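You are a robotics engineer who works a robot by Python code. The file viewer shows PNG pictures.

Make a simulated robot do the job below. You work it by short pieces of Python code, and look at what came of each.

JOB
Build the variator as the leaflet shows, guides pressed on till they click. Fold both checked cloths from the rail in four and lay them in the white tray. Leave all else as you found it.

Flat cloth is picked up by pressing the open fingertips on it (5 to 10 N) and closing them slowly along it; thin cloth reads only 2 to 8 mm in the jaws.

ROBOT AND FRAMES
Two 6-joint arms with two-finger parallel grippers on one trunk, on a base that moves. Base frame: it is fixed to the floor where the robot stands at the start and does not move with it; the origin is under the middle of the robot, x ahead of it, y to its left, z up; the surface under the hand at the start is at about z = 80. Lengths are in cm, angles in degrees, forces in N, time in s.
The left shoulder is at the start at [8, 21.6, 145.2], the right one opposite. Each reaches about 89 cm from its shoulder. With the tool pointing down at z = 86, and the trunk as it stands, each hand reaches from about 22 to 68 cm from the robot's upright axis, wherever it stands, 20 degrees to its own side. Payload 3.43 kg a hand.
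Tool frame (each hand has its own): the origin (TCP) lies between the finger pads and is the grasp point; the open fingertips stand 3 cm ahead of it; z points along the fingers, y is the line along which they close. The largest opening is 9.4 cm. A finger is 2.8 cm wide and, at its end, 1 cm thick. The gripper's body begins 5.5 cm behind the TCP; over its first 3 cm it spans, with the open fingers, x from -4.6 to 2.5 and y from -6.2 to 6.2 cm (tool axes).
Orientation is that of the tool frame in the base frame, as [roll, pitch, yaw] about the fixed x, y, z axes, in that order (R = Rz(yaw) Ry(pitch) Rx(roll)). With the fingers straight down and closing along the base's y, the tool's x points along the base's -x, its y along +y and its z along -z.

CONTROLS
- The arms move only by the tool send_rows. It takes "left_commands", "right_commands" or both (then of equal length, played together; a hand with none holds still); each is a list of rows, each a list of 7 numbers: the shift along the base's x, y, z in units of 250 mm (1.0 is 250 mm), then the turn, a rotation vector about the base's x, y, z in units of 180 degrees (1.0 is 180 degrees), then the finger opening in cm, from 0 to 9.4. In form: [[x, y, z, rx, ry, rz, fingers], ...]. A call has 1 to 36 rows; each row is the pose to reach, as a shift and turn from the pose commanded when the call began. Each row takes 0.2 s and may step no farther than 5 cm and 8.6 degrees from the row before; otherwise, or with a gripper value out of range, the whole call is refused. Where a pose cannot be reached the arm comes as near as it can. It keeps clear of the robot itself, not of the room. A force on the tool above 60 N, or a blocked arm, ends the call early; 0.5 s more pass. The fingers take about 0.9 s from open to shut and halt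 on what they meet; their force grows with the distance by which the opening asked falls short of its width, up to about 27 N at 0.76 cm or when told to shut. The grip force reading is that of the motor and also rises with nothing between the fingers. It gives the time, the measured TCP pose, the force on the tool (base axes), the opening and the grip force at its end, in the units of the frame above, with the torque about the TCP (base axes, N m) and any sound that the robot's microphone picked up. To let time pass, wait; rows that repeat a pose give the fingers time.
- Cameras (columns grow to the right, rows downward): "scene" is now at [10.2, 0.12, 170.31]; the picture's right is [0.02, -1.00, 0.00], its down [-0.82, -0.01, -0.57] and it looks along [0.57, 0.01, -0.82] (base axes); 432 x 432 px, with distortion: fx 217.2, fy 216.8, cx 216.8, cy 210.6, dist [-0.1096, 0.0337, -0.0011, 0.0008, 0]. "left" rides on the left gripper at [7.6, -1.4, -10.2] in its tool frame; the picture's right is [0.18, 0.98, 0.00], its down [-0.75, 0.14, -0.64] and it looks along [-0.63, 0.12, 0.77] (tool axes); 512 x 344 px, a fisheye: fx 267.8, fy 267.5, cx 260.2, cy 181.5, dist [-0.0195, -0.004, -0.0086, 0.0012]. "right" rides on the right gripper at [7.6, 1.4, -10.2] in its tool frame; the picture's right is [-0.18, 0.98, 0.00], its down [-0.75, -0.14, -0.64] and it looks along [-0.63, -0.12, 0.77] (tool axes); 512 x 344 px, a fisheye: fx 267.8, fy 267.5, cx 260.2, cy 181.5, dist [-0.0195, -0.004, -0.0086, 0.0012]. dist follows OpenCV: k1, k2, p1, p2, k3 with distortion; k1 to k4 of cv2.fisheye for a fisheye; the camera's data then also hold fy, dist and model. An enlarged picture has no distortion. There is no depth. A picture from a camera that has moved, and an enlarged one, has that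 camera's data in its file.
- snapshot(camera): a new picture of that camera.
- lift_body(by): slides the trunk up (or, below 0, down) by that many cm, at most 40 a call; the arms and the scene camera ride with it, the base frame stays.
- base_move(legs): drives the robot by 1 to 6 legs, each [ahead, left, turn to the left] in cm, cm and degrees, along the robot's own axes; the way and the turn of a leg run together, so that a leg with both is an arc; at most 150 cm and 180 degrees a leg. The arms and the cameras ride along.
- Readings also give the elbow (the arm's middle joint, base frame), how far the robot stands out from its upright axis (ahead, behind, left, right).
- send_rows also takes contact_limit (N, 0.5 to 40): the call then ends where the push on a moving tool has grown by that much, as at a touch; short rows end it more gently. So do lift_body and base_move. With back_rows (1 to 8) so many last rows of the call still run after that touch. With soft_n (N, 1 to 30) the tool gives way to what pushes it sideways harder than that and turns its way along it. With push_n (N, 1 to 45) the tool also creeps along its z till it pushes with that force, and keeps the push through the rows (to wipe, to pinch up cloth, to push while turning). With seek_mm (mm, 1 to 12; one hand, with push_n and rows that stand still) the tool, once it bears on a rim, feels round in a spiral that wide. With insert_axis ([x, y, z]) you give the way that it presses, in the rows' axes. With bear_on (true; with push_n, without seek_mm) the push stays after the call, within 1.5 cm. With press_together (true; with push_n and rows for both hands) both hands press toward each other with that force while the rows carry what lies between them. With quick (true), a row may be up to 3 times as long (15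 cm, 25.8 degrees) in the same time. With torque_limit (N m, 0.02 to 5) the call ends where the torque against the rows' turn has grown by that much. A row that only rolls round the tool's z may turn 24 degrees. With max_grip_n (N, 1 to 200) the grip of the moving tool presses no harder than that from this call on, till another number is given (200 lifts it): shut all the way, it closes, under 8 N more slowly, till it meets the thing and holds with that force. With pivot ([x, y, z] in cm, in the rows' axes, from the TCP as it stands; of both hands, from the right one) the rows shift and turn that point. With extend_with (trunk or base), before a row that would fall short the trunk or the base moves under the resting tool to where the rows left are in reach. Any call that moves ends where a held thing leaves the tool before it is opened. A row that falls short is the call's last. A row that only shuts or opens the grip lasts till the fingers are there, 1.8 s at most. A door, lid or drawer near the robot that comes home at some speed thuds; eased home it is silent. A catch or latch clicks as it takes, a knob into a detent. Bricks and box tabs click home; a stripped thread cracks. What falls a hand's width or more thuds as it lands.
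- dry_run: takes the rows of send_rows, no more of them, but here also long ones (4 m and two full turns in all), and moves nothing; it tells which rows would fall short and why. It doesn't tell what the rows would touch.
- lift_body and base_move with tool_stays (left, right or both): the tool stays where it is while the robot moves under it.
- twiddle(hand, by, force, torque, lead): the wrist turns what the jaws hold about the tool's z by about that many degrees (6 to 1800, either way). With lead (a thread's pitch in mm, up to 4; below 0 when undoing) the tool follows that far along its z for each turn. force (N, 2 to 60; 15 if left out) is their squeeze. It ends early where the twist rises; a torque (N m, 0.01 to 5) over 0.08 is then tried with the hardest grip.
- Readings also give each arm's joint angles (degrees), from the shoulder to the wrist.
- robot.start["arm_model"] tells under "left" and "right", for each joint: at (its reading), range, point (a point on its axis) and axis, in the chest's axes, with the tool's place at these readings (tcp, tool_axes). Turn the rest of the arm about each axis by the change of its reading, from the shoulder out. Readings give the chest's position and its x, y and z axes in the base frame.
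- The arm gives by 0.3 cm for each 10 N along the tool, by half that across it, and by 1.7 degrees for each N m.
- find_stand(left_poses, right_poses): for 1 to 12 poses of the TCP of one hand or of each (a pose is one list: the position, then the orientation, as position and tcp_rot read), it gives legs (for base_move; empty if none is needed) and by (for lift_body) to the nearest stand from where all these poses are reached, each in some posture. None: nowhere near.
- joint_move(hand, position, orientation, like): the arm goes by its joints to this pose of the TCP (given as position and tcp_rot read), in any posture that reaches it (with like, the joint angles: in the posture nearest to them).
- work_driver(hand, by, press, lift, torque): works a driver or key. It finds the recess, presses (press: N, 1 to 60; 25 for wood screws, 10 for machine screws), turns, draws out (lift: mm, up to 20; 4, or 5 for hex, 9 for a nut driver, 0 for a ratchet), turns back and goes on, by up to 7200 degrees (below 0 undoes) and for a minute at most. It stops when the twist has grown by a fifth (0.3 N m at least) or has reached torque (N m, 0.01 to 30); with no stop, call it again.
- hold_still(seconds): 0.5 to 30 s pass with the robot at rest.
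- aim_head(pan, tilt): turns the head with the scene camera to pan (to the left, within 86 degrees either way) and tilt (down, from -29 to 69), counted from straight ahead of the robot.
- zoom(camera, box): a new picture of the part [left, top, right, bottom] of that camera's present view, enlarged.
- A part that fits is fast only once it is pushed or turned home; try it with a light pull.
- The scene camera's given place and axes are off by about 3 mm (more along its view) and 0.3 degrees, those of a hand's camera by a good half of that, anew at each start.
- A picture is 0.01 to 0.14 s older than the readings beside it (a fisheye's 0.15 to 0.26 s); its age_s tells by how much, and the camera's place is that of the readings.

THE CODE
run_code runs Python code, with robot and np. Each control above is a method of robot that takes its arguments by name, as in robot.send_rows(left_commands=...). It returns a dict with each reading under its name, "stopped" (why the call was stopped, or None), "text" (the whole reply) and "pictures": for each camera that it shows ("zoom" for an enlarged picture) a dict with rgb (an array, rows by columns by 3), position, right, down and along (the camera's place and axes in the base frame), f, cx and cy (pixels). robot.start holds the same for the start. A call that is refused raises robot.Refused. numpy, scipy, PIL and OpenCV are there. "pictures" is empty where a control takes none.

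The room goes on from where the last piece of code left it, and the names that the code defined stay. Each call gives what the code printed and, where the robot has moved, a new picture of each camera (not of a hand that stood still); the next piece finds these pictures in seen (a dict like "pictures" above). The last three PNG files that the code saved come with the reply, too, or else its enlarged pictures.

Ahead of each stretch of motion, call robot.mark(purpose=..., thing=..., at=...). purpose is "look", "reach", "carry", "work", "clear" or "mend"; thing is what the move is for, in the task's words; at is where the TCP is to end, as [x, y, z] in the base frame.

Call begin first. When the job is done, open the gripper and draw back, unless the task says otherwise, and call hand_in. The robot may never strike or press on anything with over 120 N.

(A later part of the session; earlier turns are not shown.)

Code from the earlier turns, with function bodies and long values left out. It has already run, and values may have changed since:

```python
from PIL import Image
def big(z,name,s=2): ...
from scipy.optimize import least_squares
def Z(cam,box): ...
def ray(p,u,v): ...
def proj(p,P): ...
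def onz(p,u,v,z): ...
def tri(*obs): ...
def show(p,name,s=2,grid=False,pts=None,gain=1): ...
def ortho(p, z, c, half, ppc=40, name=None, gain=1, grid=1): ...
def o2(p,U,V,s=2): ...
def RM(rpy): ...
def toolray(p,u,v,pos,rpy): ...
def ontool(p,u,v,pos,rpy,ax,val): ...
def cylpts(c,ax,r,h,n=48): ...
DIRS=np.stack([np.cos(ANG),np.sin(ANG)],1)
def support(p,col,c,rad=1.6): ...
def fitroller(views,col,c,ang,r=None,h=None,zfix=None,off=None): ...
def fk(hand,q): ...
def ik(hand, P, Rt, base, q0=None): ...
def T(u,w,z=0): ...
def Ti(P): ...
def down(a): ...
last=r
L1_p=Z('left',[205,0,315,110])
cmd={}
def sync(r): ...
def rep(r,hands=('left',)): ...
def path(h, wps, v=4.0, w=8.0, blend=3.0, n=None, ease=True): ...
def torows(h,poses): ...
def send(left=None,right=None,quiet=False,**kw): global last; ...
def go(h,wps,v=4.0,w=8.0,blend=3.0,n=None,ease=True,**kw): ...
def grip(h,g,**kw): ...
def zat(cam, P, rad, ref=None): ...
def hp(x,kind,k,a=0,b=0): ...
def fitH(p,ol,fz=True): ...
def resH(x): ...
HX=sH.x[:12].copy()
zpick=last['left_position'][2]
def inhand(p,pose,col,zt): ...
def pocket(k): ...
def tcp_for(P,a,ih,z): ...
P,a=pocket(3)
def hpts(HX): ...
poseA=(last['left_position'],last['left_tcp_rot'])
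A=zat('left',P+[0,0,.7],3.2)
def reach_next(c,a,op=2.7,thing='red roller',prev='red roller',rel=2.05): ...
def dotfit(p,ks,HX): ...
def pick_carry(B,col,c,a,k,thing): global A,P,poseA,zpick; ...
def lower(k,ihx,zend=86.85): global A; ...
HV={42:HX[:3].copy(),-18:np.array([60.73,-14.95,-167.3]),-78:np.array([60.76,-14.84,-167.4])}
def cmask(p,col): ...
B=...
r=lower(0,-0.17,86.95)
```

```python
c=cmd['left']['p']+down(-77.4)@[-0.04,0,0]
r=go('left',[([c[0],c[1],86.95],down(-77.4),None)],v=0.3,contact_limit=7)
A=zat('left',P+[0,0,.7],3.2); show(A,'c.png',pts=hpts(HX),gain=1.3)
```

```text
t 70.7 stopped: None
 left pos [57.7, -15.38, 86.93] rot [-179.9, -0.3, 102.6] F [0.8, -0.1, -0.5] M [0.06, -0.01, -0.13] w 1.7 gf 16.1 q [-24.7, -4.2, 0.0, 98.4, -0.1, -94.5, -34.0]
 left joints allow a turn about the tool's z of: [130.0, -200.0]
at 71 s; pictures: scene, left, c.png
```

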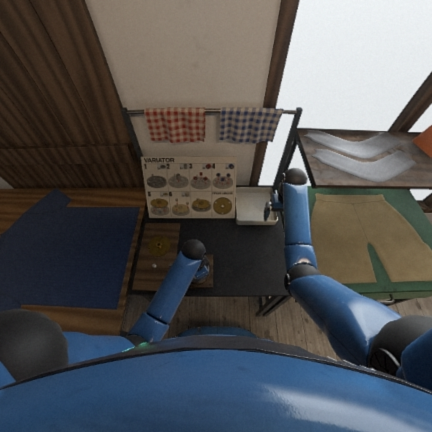

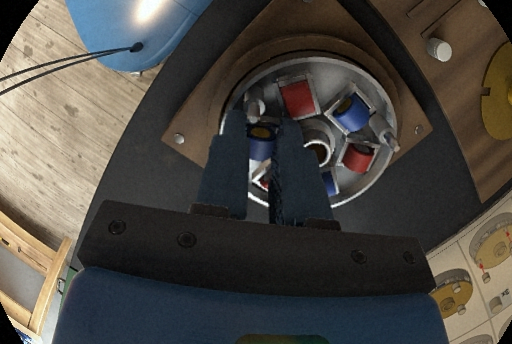

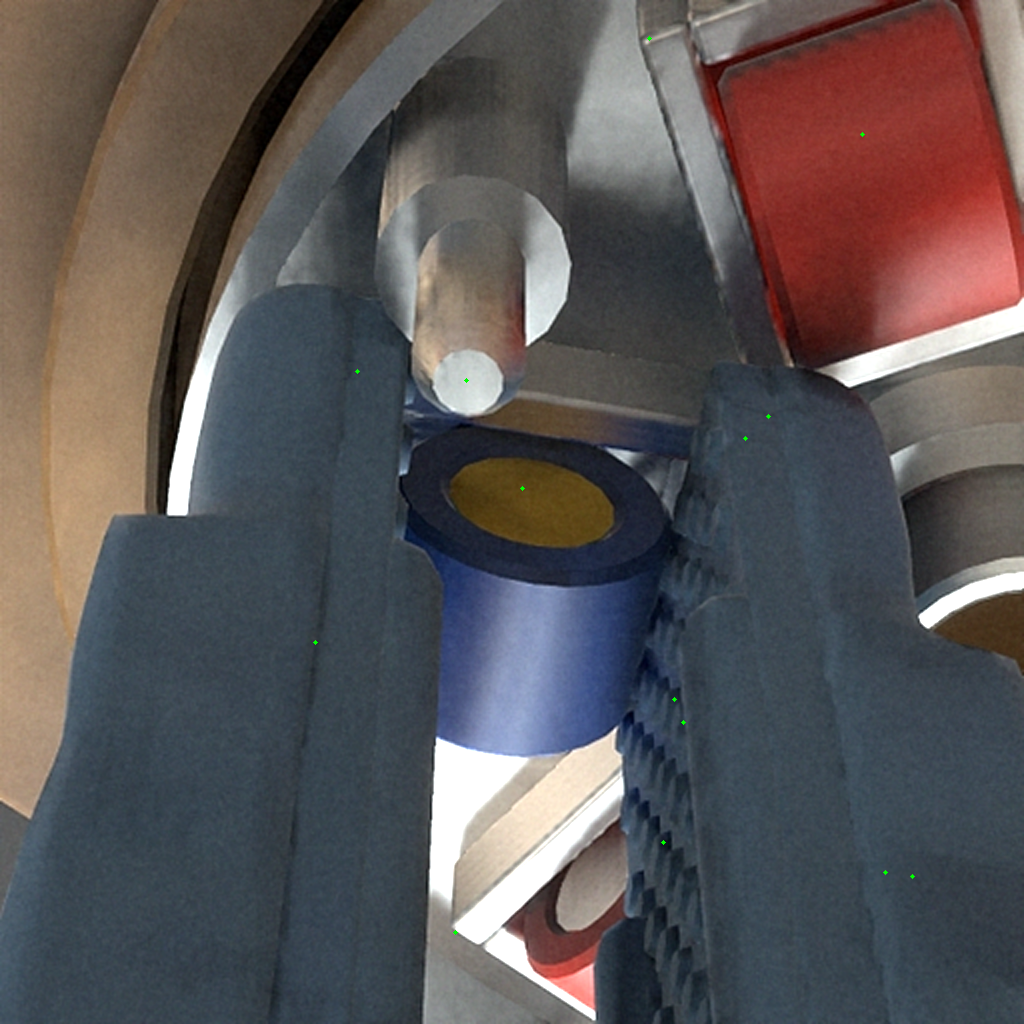

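```python
reach_next([76.72,-1.8],-40,op=3.7,thing='plate',prev='blue roller')
B=zat('left',[76.72,-1.8,81.5],7.0);show(B,'a.png');Sx=zat('scene',[60.7,-14.9,84],7.5);show(Sx,'b.png',gain=1.4)
```

```text
t 74.0 stopped: None
 left pos [76.74, -1.8, 87.05] rot [-179.8, -0.1, 140.0] F [-0.3, -0.5, 1.1] M [0.23, -0.17, -0.03] w 3.7 gf 0.0 q [6.9, 13.7, 0.0, 77.0, 0.1, -90.9, -28.3]
 left joints allow a turn about the tool's z of: [140.0, -200.0]
at 74 s; pictures: scene, left, a.png, b.png
```

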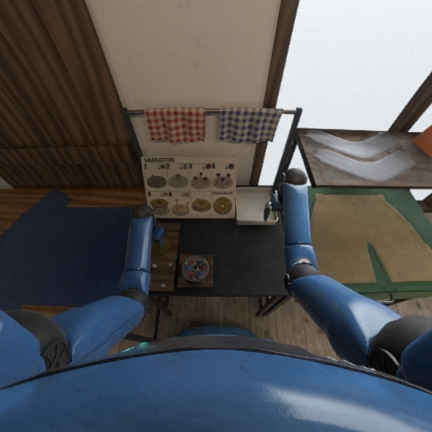

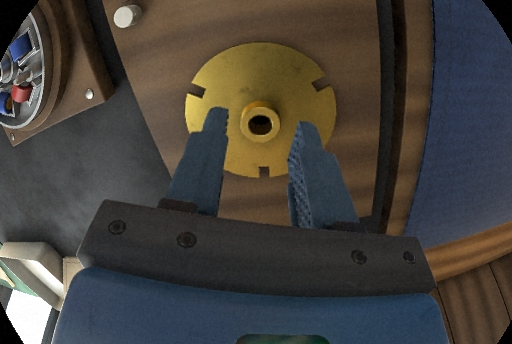

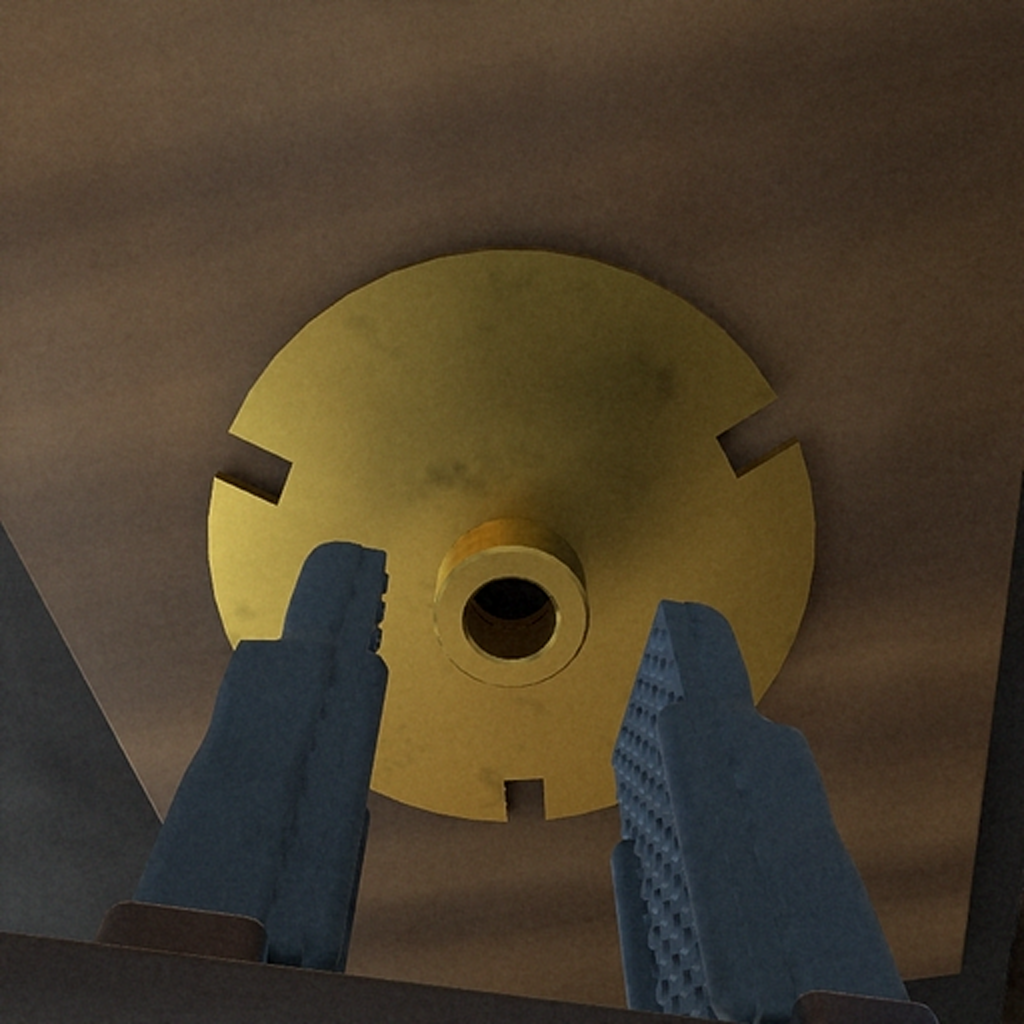

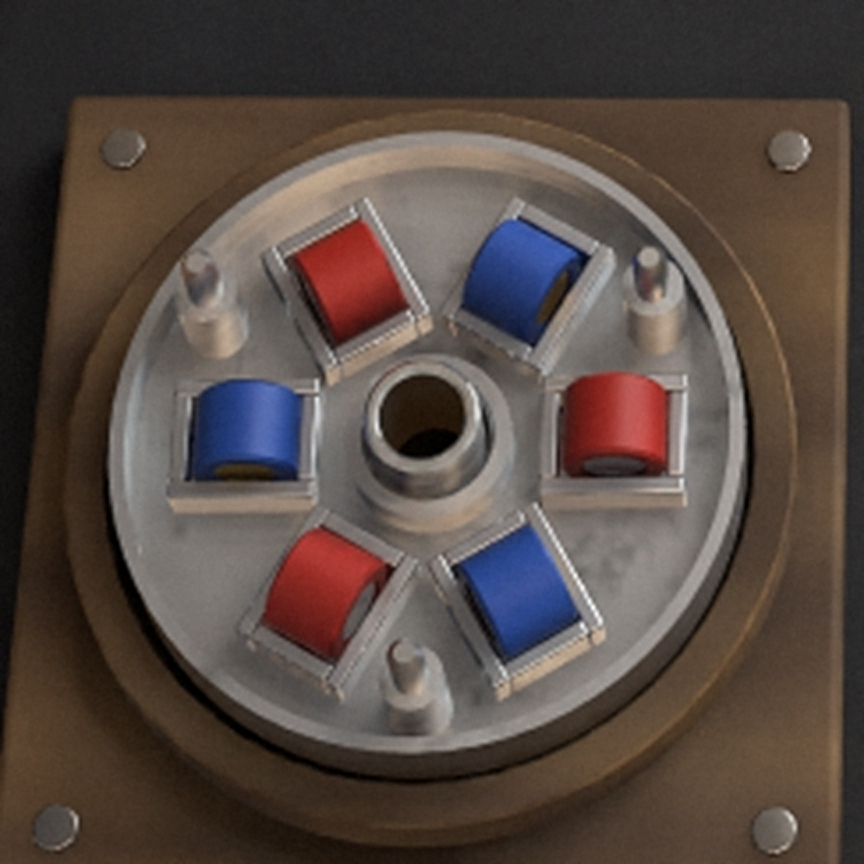

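```python
def platefit(p,notches,z):
    Q=[np.array([onz(*o2(p,*q),z) for q in n]) for n in notches]
    M=np.array([q.mean(0) for q in Q]);c=M.mean(0)
    return c,np.degrees(np.arctan2(M[:,1]-c[1],M[:,0]-c[0])),np.linalg.norm(M-c,axis=1),[np.linalg.norm(q[0]-q[1]) for q in Q],[np.linalg.norm(q[2:].mean(0)-c) for q in Q]
nB=[[(229,431),(215,477),(292,462),(278,505)],[(778,397),(799,442),(716,436),(737,477)],[(506,822),(546,820),(504,780),(542,779)]]
print(platefit(B,nB,81.3))
for z in (82.4,82.6,82.8):print(onz(*o2(B,511,618),z))
c=platefit(B,nB,81.3)[0]
q=c+down(-40)@[0.03,0.05,0]
go('left',[([q[0],q[1],84.6],None,3.3)],v=1.3,quiet=True)
grip('left',1.6);zpl=last['left_position'][2]
B=zat('left',[76.72,-1.8,81.5],7.0);poseB=(last['left_position'],last['left_tcp_rot']);show(B,'a.png')
```

```text
(array([76.81, -1.85, 81.3 ]), array([-146.02,   94.21,  -26.01]), array([4.56, 4.57, 4.58]), [np.float64(0.7943251723801931), np.float64(0.7986382481453043), np.float64(0.8126611973888129)], [np.float64(4.040593217727237), np.float64(4.047489030211865), np.float64(4.052326518937102)])
[76.78 -1.84 82.4 ]
[76.69 -1.79 82.6 ]
[76.6  -1.74 82.8 ]
t 75.7 stopped: None
 left pos [76.76, -1.8, 84.58] rot [-179.9, -0.1, 140.0] F [-0.7, 0.0, 1.2] M [0.06, -0.22, -0.01] w 2.56 gf 26.0 q [6.9, 14.3, 0.0, 71.7, 0.1, -86.2, -28.3]
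 left joints allow a turn about the tool's z of: [140.0, -200.0]
at 76 s; pictures: scene, left, a.png
```

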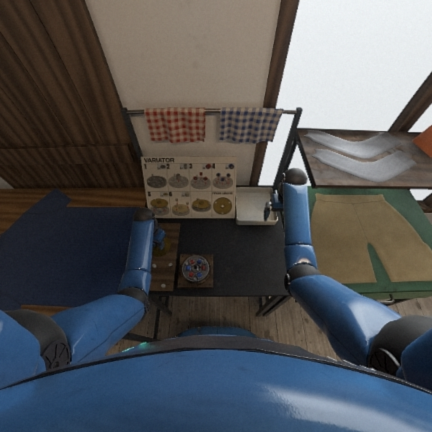

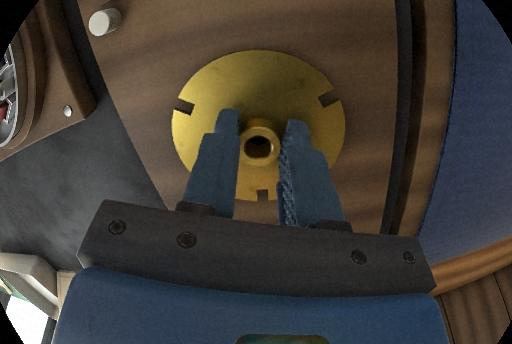

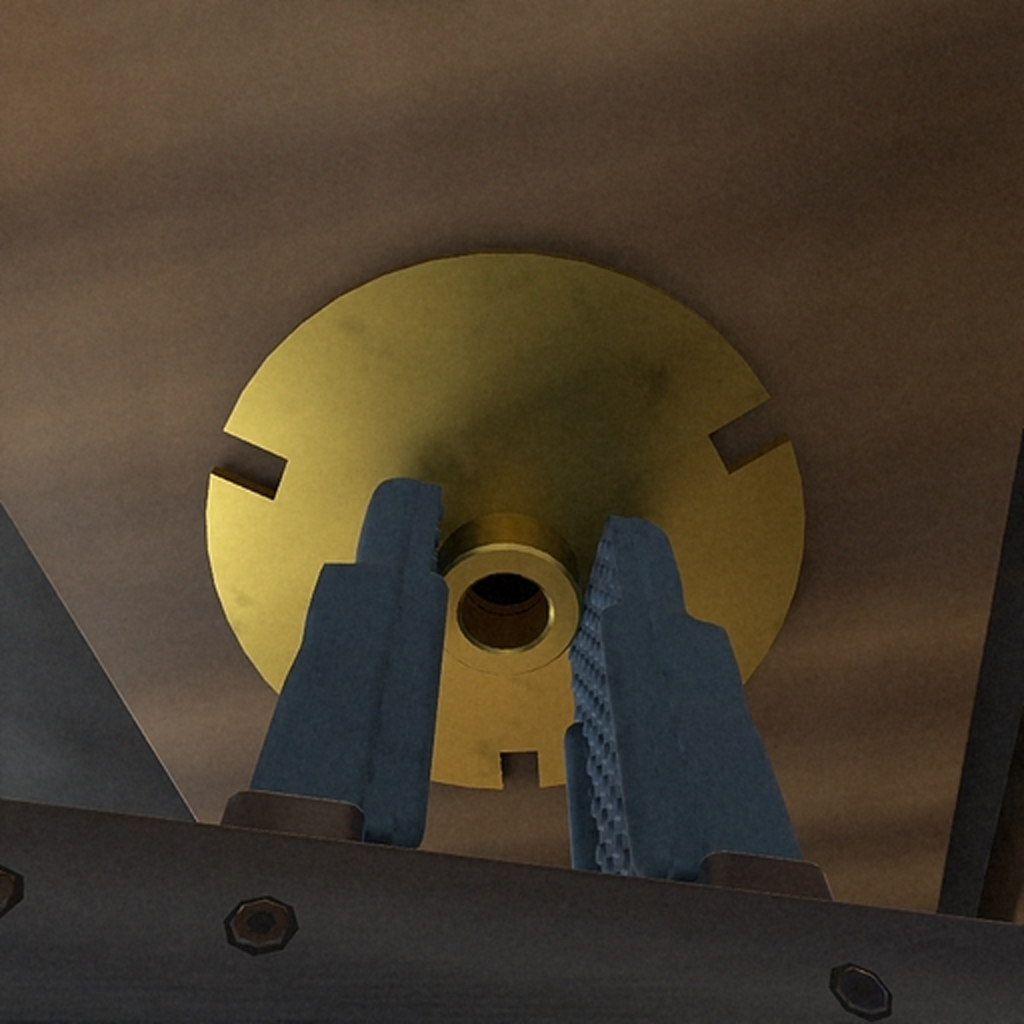

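```python
nB=[[(223,430),(210,473),(287,459),(274,500)],[(770,398),(790,440),(709,434),(729,474)],[(502,789),(540,787),(501,752),(537,751)]]
pf=platefit(B,nB,81.3);print(pf)
ihp=RM(poseB[1]).T@(pf[0]-np.array(poseB[0]));angp=np.mean((pf[1]+60)%120-60)-(poseB[1][2]-180);print(ihp,angp)
HX[:3]=[60.83,-15.07,-167.3]
a=(HX[2]+210)-angp;print(a)
tg=np.array([HX[0],HX[1],90.3])-down(a)@[ihp[0],ihp[1],0]
robot.mark(purpose='carry',thing='plate',at=[float(tg[0]),float(tg[1]),88.6])
send(left=path('left',[(cmd['left']['p']+[0,0,8.5],None,None),(tg+[0,0,2.8],down(a),None),(tg+[0,0,.5],None,None)],v=3.2,blend=2.0)+[(tg+[0,0,.1],down(a),1.6),(tg,down(a),1.6)])
B=zat('left',[HX[0],HX[1],86.5],7.0);poseB=(last['left_position'],last['left_tcp_rot']);show(B,'a.png',pts=[hp(HX,'pin',k) for k in range(3)],gain=1.2)
Sx=zat('scene',[60.7,-14.9,85],7.5);show(Sx,'b.png',gain=1.4)
```

```text
(array([76.82, -1.98, 81.3 ]), array([-145.88,   94.05,  -25.88]), array([4.64, 4.63, 4.63]), [np.float64(0.7985947155953759), np.float64(0.7948037892026893), np.float64(0.8175275999214325)], [np.float64(4.108481923745283), np.float64(4.116221399704675), np.float64(4.106613546806669)])
[-0.16 -0.1   3.28] 14.09526163268978
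28.60473836731021
t 79.0 stopped: None
 left pos [60.6, -15.08, 90.32] rot [-179.8, -0.3, -151.2] F [-0.8, 0.1, -1.2] M [0.13, -0.17, -0.09] w 2.56 gf 25.6 q [-20.8, -1.3, 0.0, 101.4, 0.4, -100.1, 68.2]
 left joints allow a turn about the tool's z of: [240.0, -100.0]
at 79 s; pictures: scene, left, a.png, b.png
```

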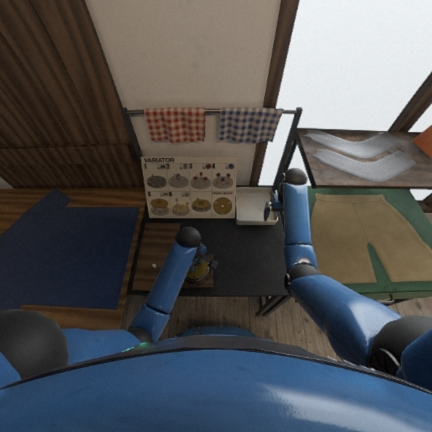

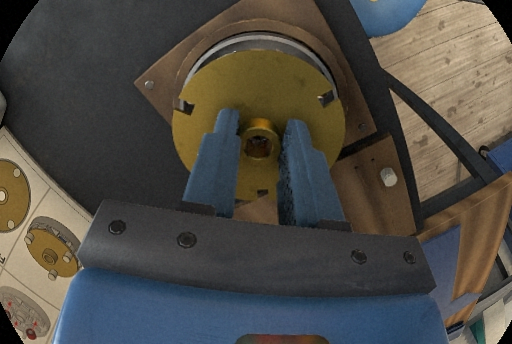

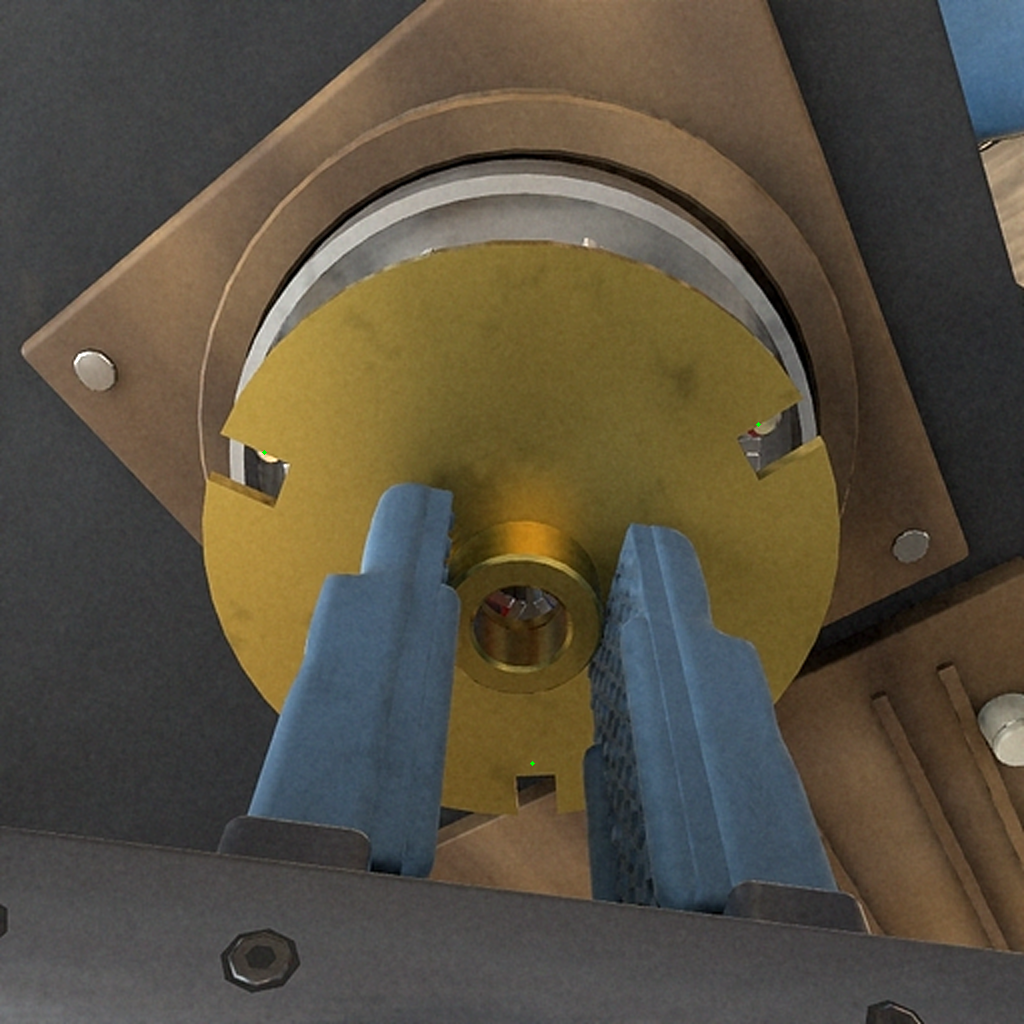

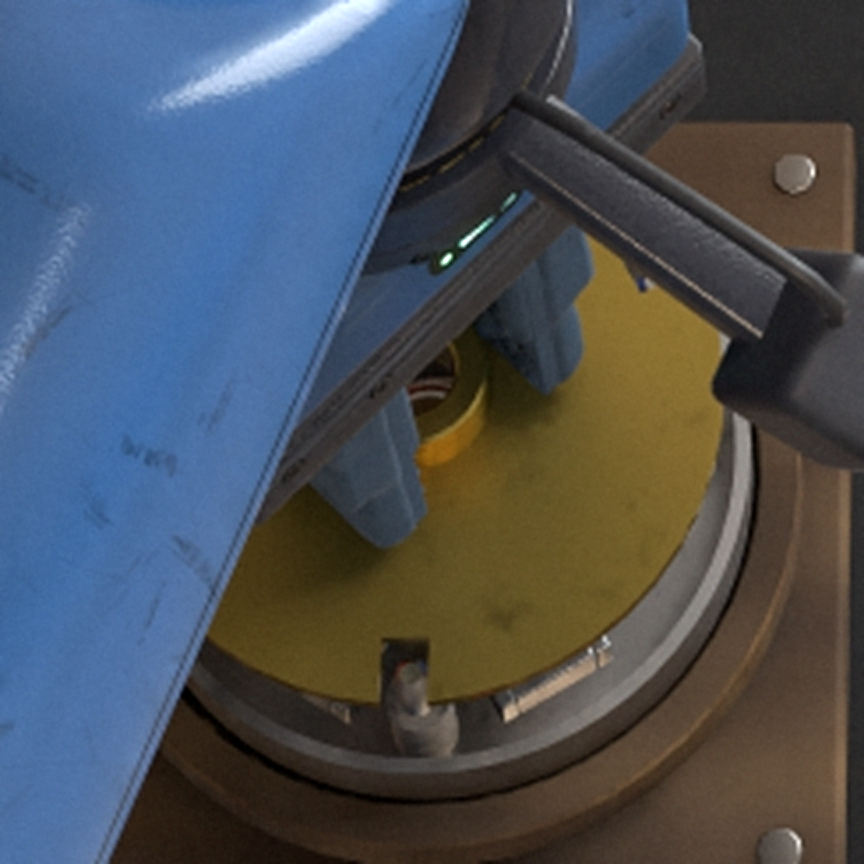

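```python
nB=[[(220,433),(209,479),(290,464),(275,506)],[(800,401),(821,436),(736,436),(757,478)],[(517,813),(557,811),(516,777),(555,775)]]
for dz in (3.28,3.13):
    pf=platefit(B,nB,poseB[0][2]-dz);print(pf)
Z1=zat('left',hp(HX,'pin',0),1.5);Z2=zat('left',hp(HX,'pin',1),1.5)
show(Z1,'a.png',pts=[hp(HX,'pin',0)],gain=1.3);show(Z2,'b.png',pts=[hp(HX,'pin',1)],gain=1.3)
print([hp(HX,'pin',k) for k in range(3)])
```

```text
(array([ 60.74, -15.06,  87.04]), array([-77.03, 163.07,  42.95]), array([4.6 , 4.61, 4.61]), [np.float64(0.7820635496055894), np.float64(0.6560230765497738), np.float64(0.8047228140498568)], [np.float64(4.0778839547207415), np.float64(4.095834184060044), np.float64(4.132694078438741)])
(array([ 60.67, -15.12,  87.19]), array([-77.03, 163.07,  42.95]), array([4.55, 4.56, 4.56]), [np.float64(0.7734251451548575), np.float64(0.6487768717277985), np.float64(0.7958341231730148)], [np.float64(4.032841053895397), np.float64(4.05059301118751), np.float64(4.087045763875726)])
[array([ 56.5 , -13.72,  86.1 ]), array([ 61.83, -19.5 ,  86.1 ]), array([ 64.16, -11.99,  86.1 ])]
at 79 s; pictures: a.png, b.png
```

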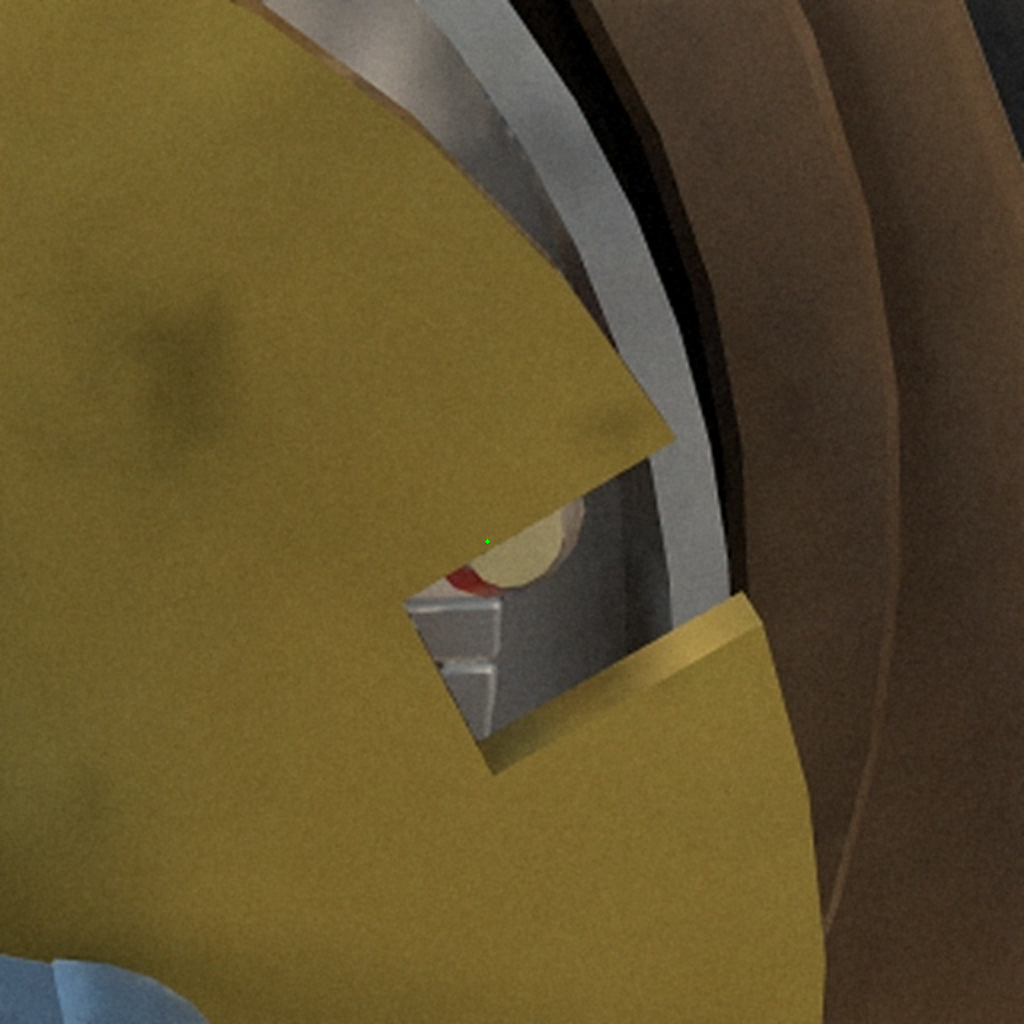

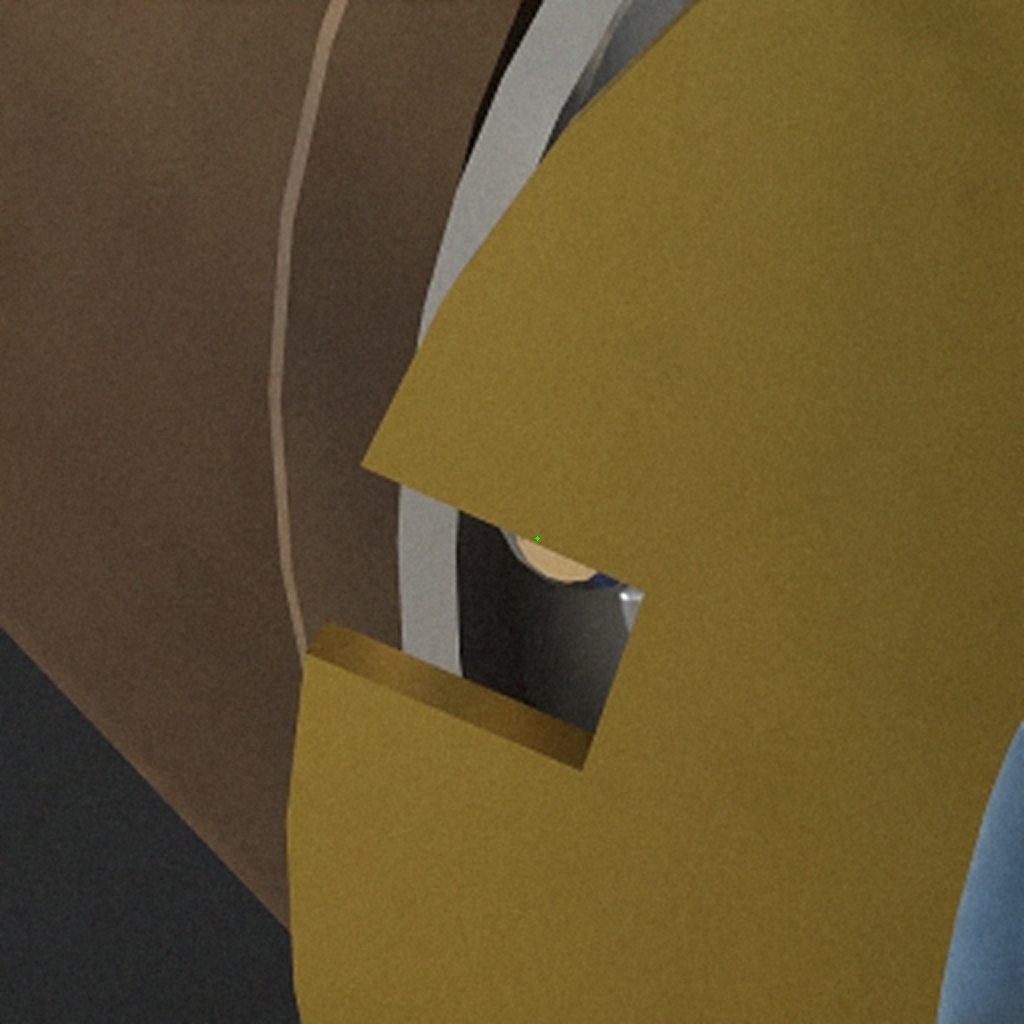

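```python
zt=poseB[0][2]-3.26
p0=onz(*o2(Z1,514,540),86.1);p1=onz(*o2(Z2,564,535),86.1)
n0=np.mean([onz(*o2(Z1,*q),zt) for q in [(677,437),(763,626),(403,603),(495,775)]],0)
n1=np.mean([onz(*o2(Z2,*q),zt) for q in [(361,464),(305,653),(646,589),(582,771)]],0)
print(p0,p1,n0,n1,np.linalg.norm(p0-p1),np.linalg.norm(n0-n1))
def cen(a_,b_,r=None):
    m=(a_+b_)/2;d=b_-a_;nrm=np.array([-d[1],d[0],0]);return m+nrm/(2*np.sqrt(3)),np.degrees(np.arctan2(d[1],d[0]))
(cp,ap),(cn,an)=cen(p0,p1),cen(n0,n1);print(cp,ap,cn,an)
d=(cp-cn)*[1,1,0];c=cmd['left']['p']+d;a2=a+ap-an
r=go('left',[([c[0],c[1],89.9],down(a2),None),([c[0],c[1],88.2],None,None)],v=0.4,blend=.2,contact_limit=7)
B=zat('left',[HX[0],HX[1],85.5],7.0);poseB=(last['left_position'],last['left_tcp_rot']);show(B,'a.png',gain=1.2)
```

```text
[ 56.43 -13.65  86.1 ] [ 61.75 -19.42  86.1 ] [ 56.33 -13.67  87.06] [ 61.78 -19.55  87.06] 7.854451588550373 8.021442039355126
[ 60.76 -15.    86.1 ] -47.35206963788919 [ 60.75 -15.03  87.06] -47.174987641832
t 81.3 stopped: stopped in row 7 (left hand): the force on the tool changed by as much as was asked; the commanded pose now lies on the row's line, as far along as the tool got
 left pos [60.65, -15.1, 88.52] rot [-179.8, -0.3, -151.3] F [0.0, 0.4, -0.8] M [0.03, -0.12, -0.15] w 2.56 gf 25.8 q [-20.8, -1.3, 0.0, 98.2, 0.4, -96.9, 68.2]
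 left joints allow a turn about the tool's z of: [240.0, -100.0]
 stopped in row 7 (left hand): the force on the tool changed by as much as was asked; the commanded pose now lies on the row's line, as far along as the tool got
at 81 s; pictures: scene, left, a.png
```

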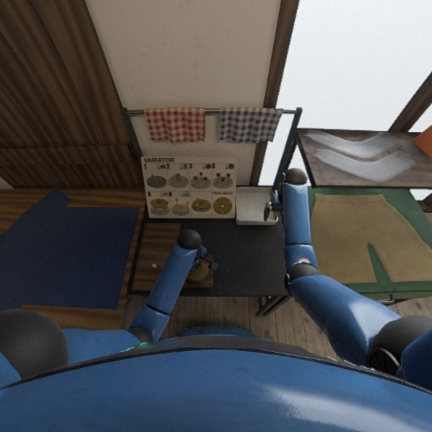

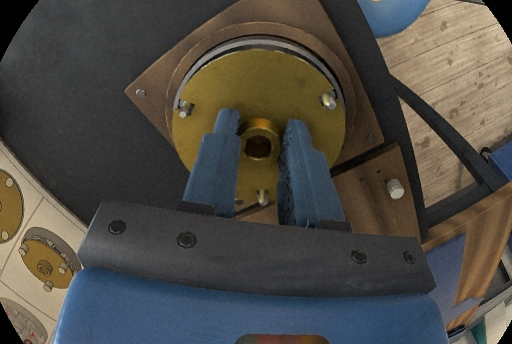

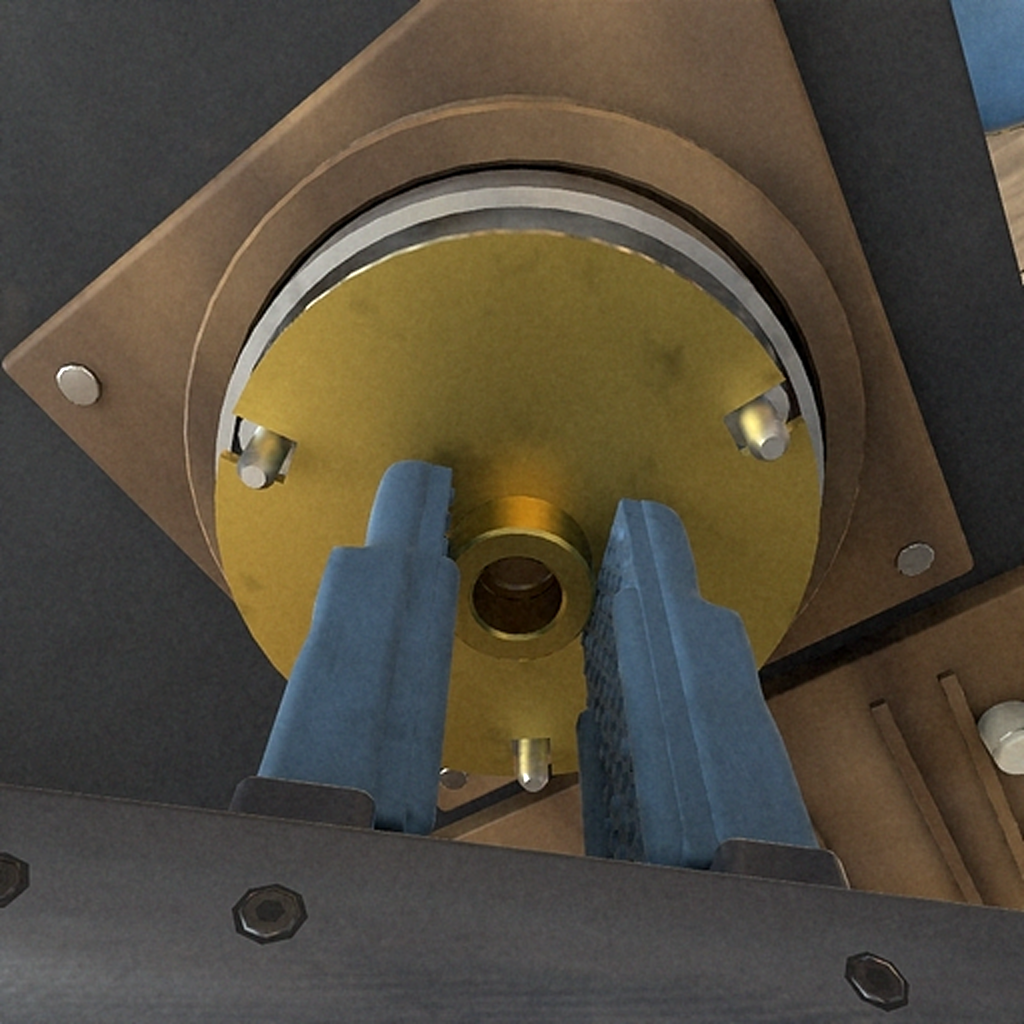

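```python
AG=28.5
reach_next([66.12,-5.3],AG,op=2.4,thing='guide',prev='plate',rel=3.2)
B=zat('left',[66.12,-5.3,82],3.0);show(B,'a.png');Sx=zat('scene',[60.7,-14.9,84],7.5);show(Sx,'b.png',gain=1.4)
def guidefit(p,c,z0=81.0,h=None):
    s=support(p,'w',np.array([c[0],c[1],z0+.7]))
    def res(x):
        hh=h or x[3]
        return ((proj(p,cylpts(np.array([x[0],x[1],z0+hh/2]),[0,0,1],x[2],hh))@DIRS.T).max(0)-s)*15/p['f']
    f=least_squares(res,[c[0],c[1],.7,1.3],loss='soft_l1',f_scale=.03);return f.x,np.std(f.fun)
print(guidefit(B,[66.12,-5.3]));Image.fromarray(cmask(B,'w')*255).save('c.png')
```

```text
t 84.2 stopped: None
 left pos [66.12, -5.24, 86.96] rot [179.8, 0.0, -151.7] F [1.8, 1.3, 1.2] M [-0.09, 0.13, -0.05] w 2.38 gf 0.0 q [-2.4, -1.5, 0.0, 95.6, -0.1, -94.2, 49.3]
 left joints allow a turn about the tool's z of: [220.0, -120.0]
(array([66.13, -5.32,  0.7 ,  1.24]), np.float64(0.005075105823482744))
at 84 s; pictures: scene, left, a.png, b.png, c.png
```

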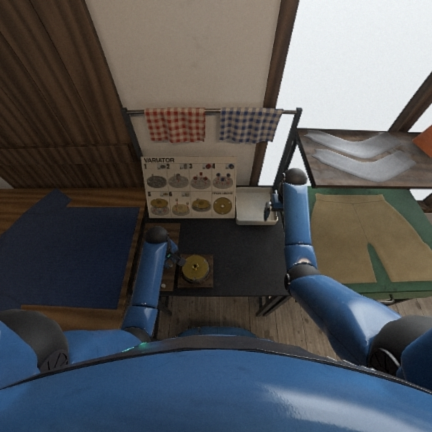

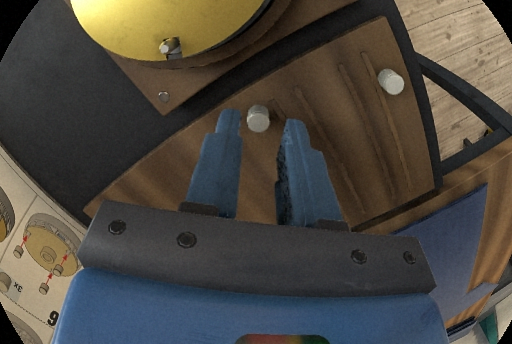

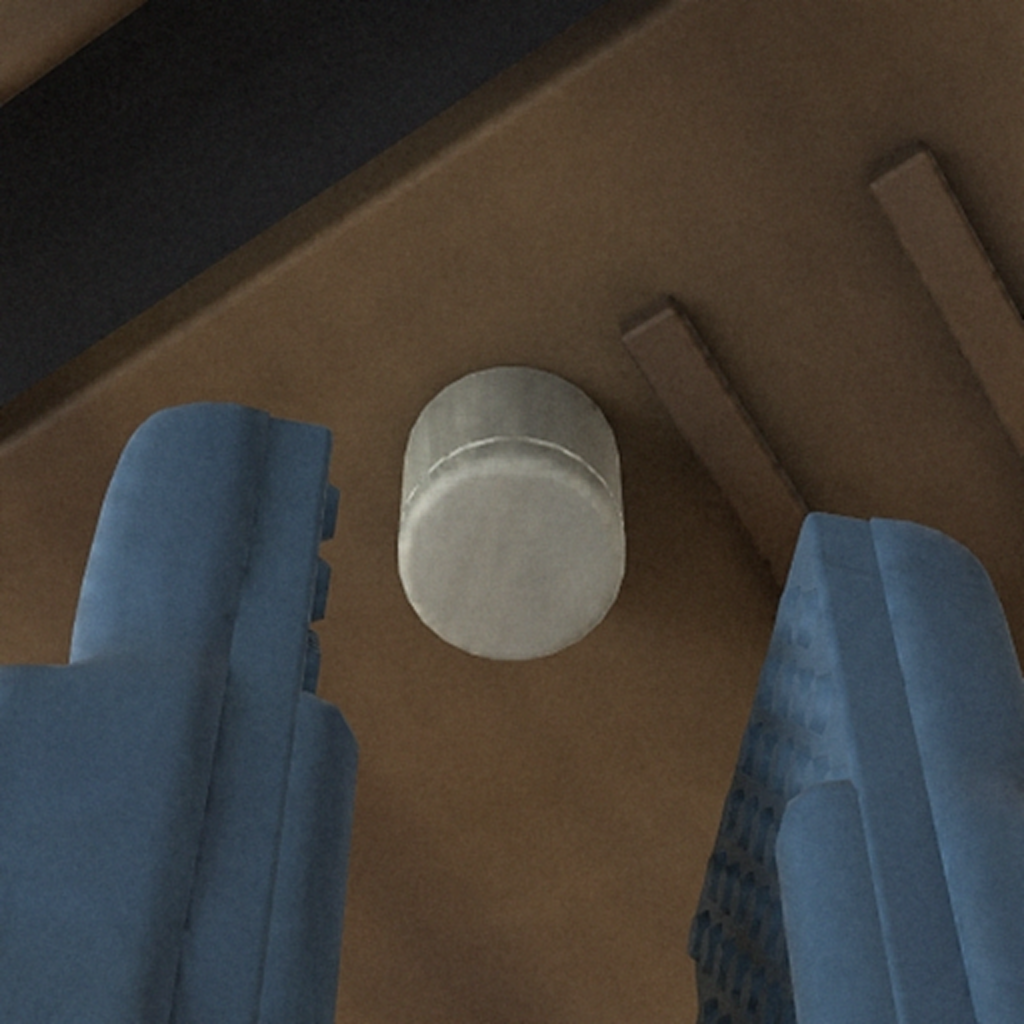

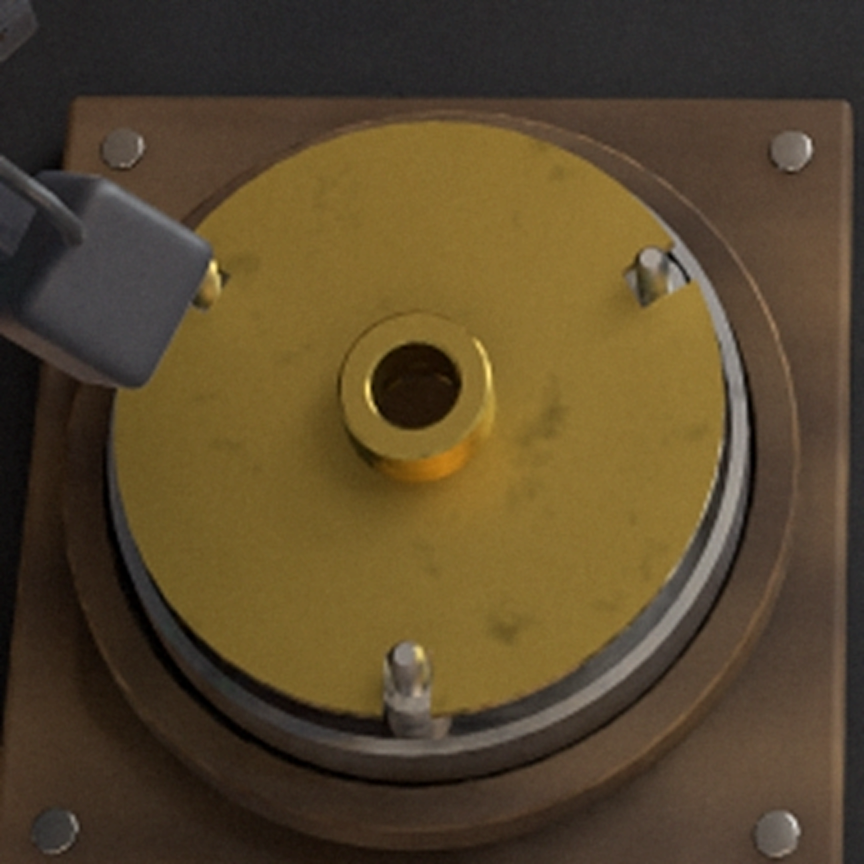

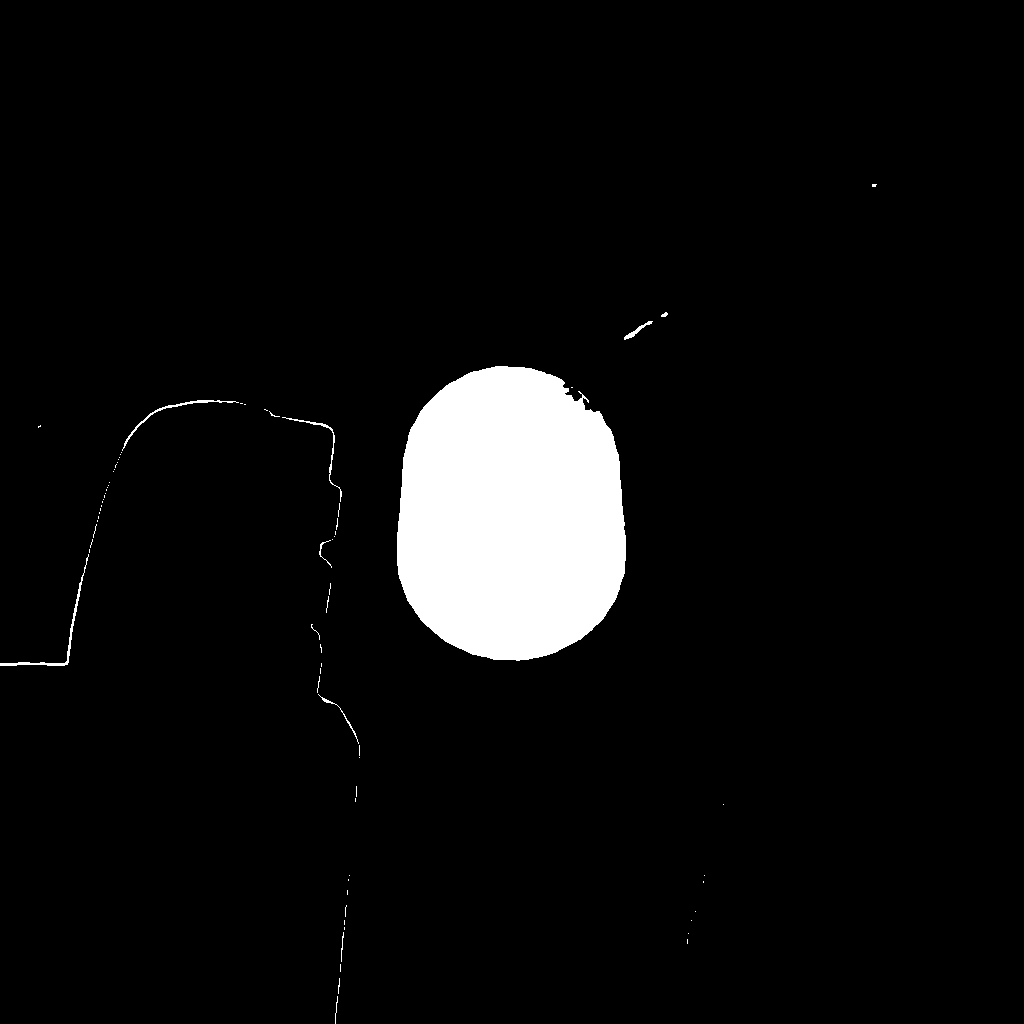

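```python
HX[:3]=[60.76,-15.0,-167.35]
def guide_pick(B,c,k):
    global zpick,A,poseA,P,Ain,poseIn
    f,e=guidefit(B,c);print('guide',f,e)
    err=cmd['left']['p']-np.array(last['left_position'])
    q=np.array([f[0],f[1],0])+err*.5+down(AG)@[0.03,0.05,0]
    go('left',[([q[0],q[1],84.42],down(AG),None)],v=1.3,quiet=True)
    r=grip('left',0.4);zpick=last['left_position'][2]
    assert 1.1<r['left_grip_width']<1.5
    Ain=zat('left',[q[0],q[1],81.7],2.2);poseIn=(last['left_position'],last['left_tcp_rot'])
    P=hp(HX,'pin',k);tg=np.array([P[0],P[1],91.3])-down(AG)@[-0.12,-0.05,0]
    robot.mark(purpose='carry',thing='guide',at=[float(tg[0]),float(tg[1]),89.4])
    send(left=path('left',[(cmd['left']['p']+[0,0,7.8],None,None),(tg+[0,0,.4],None,None)],v=3.2,blend=3.5)+[(tg+[0,0,.08],down(AG),0.4),(tg,down(AG),0.4)])
    A=zat('left',P+[0,0,1],2.6); poseA=(last['left_position'],last['left_tcp_rot'])
guide_pick(B,[66.13,-5.32],2)
show(A,'a.png',pts=[P],gain=1.3);show(Ain,'b.png',gain=1.3)
```

```text
guide [66.13 -5.32  0.7   1.24] 0.00507510581647785
t 85.9 stopped: None
 left pos [66.09, -5.23, 84.43] rot [179.8, 0.0, -151.7] F [-1.1, -0.3, -0.3] M [0.11, -0.18, -0.08] w 1.28 gf 25.2 q [-2.4, -1.2, 0.0, 90.8, -0.1, -89.7, 49.4]
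 left joints allow a turn about the tool's z of: [220.0, -120.0]
t 88.0 stopped: None
 left pos [63.97, -11.89, 91.27] rot [179.9, 0.0, -151.7] F [1.1, 1.1, 0.8] M [-0.14, 0.06, 0.05] w 1.28 gf 25.5 q [-13.6, 0.3, 0.0, 101.3, -0.1, -101.8, 60.6]
 left joints allow a turn about the tool's z of: [230.0, -110.0]
at 88 s; pictures: scene, left, a.png, b.png
```

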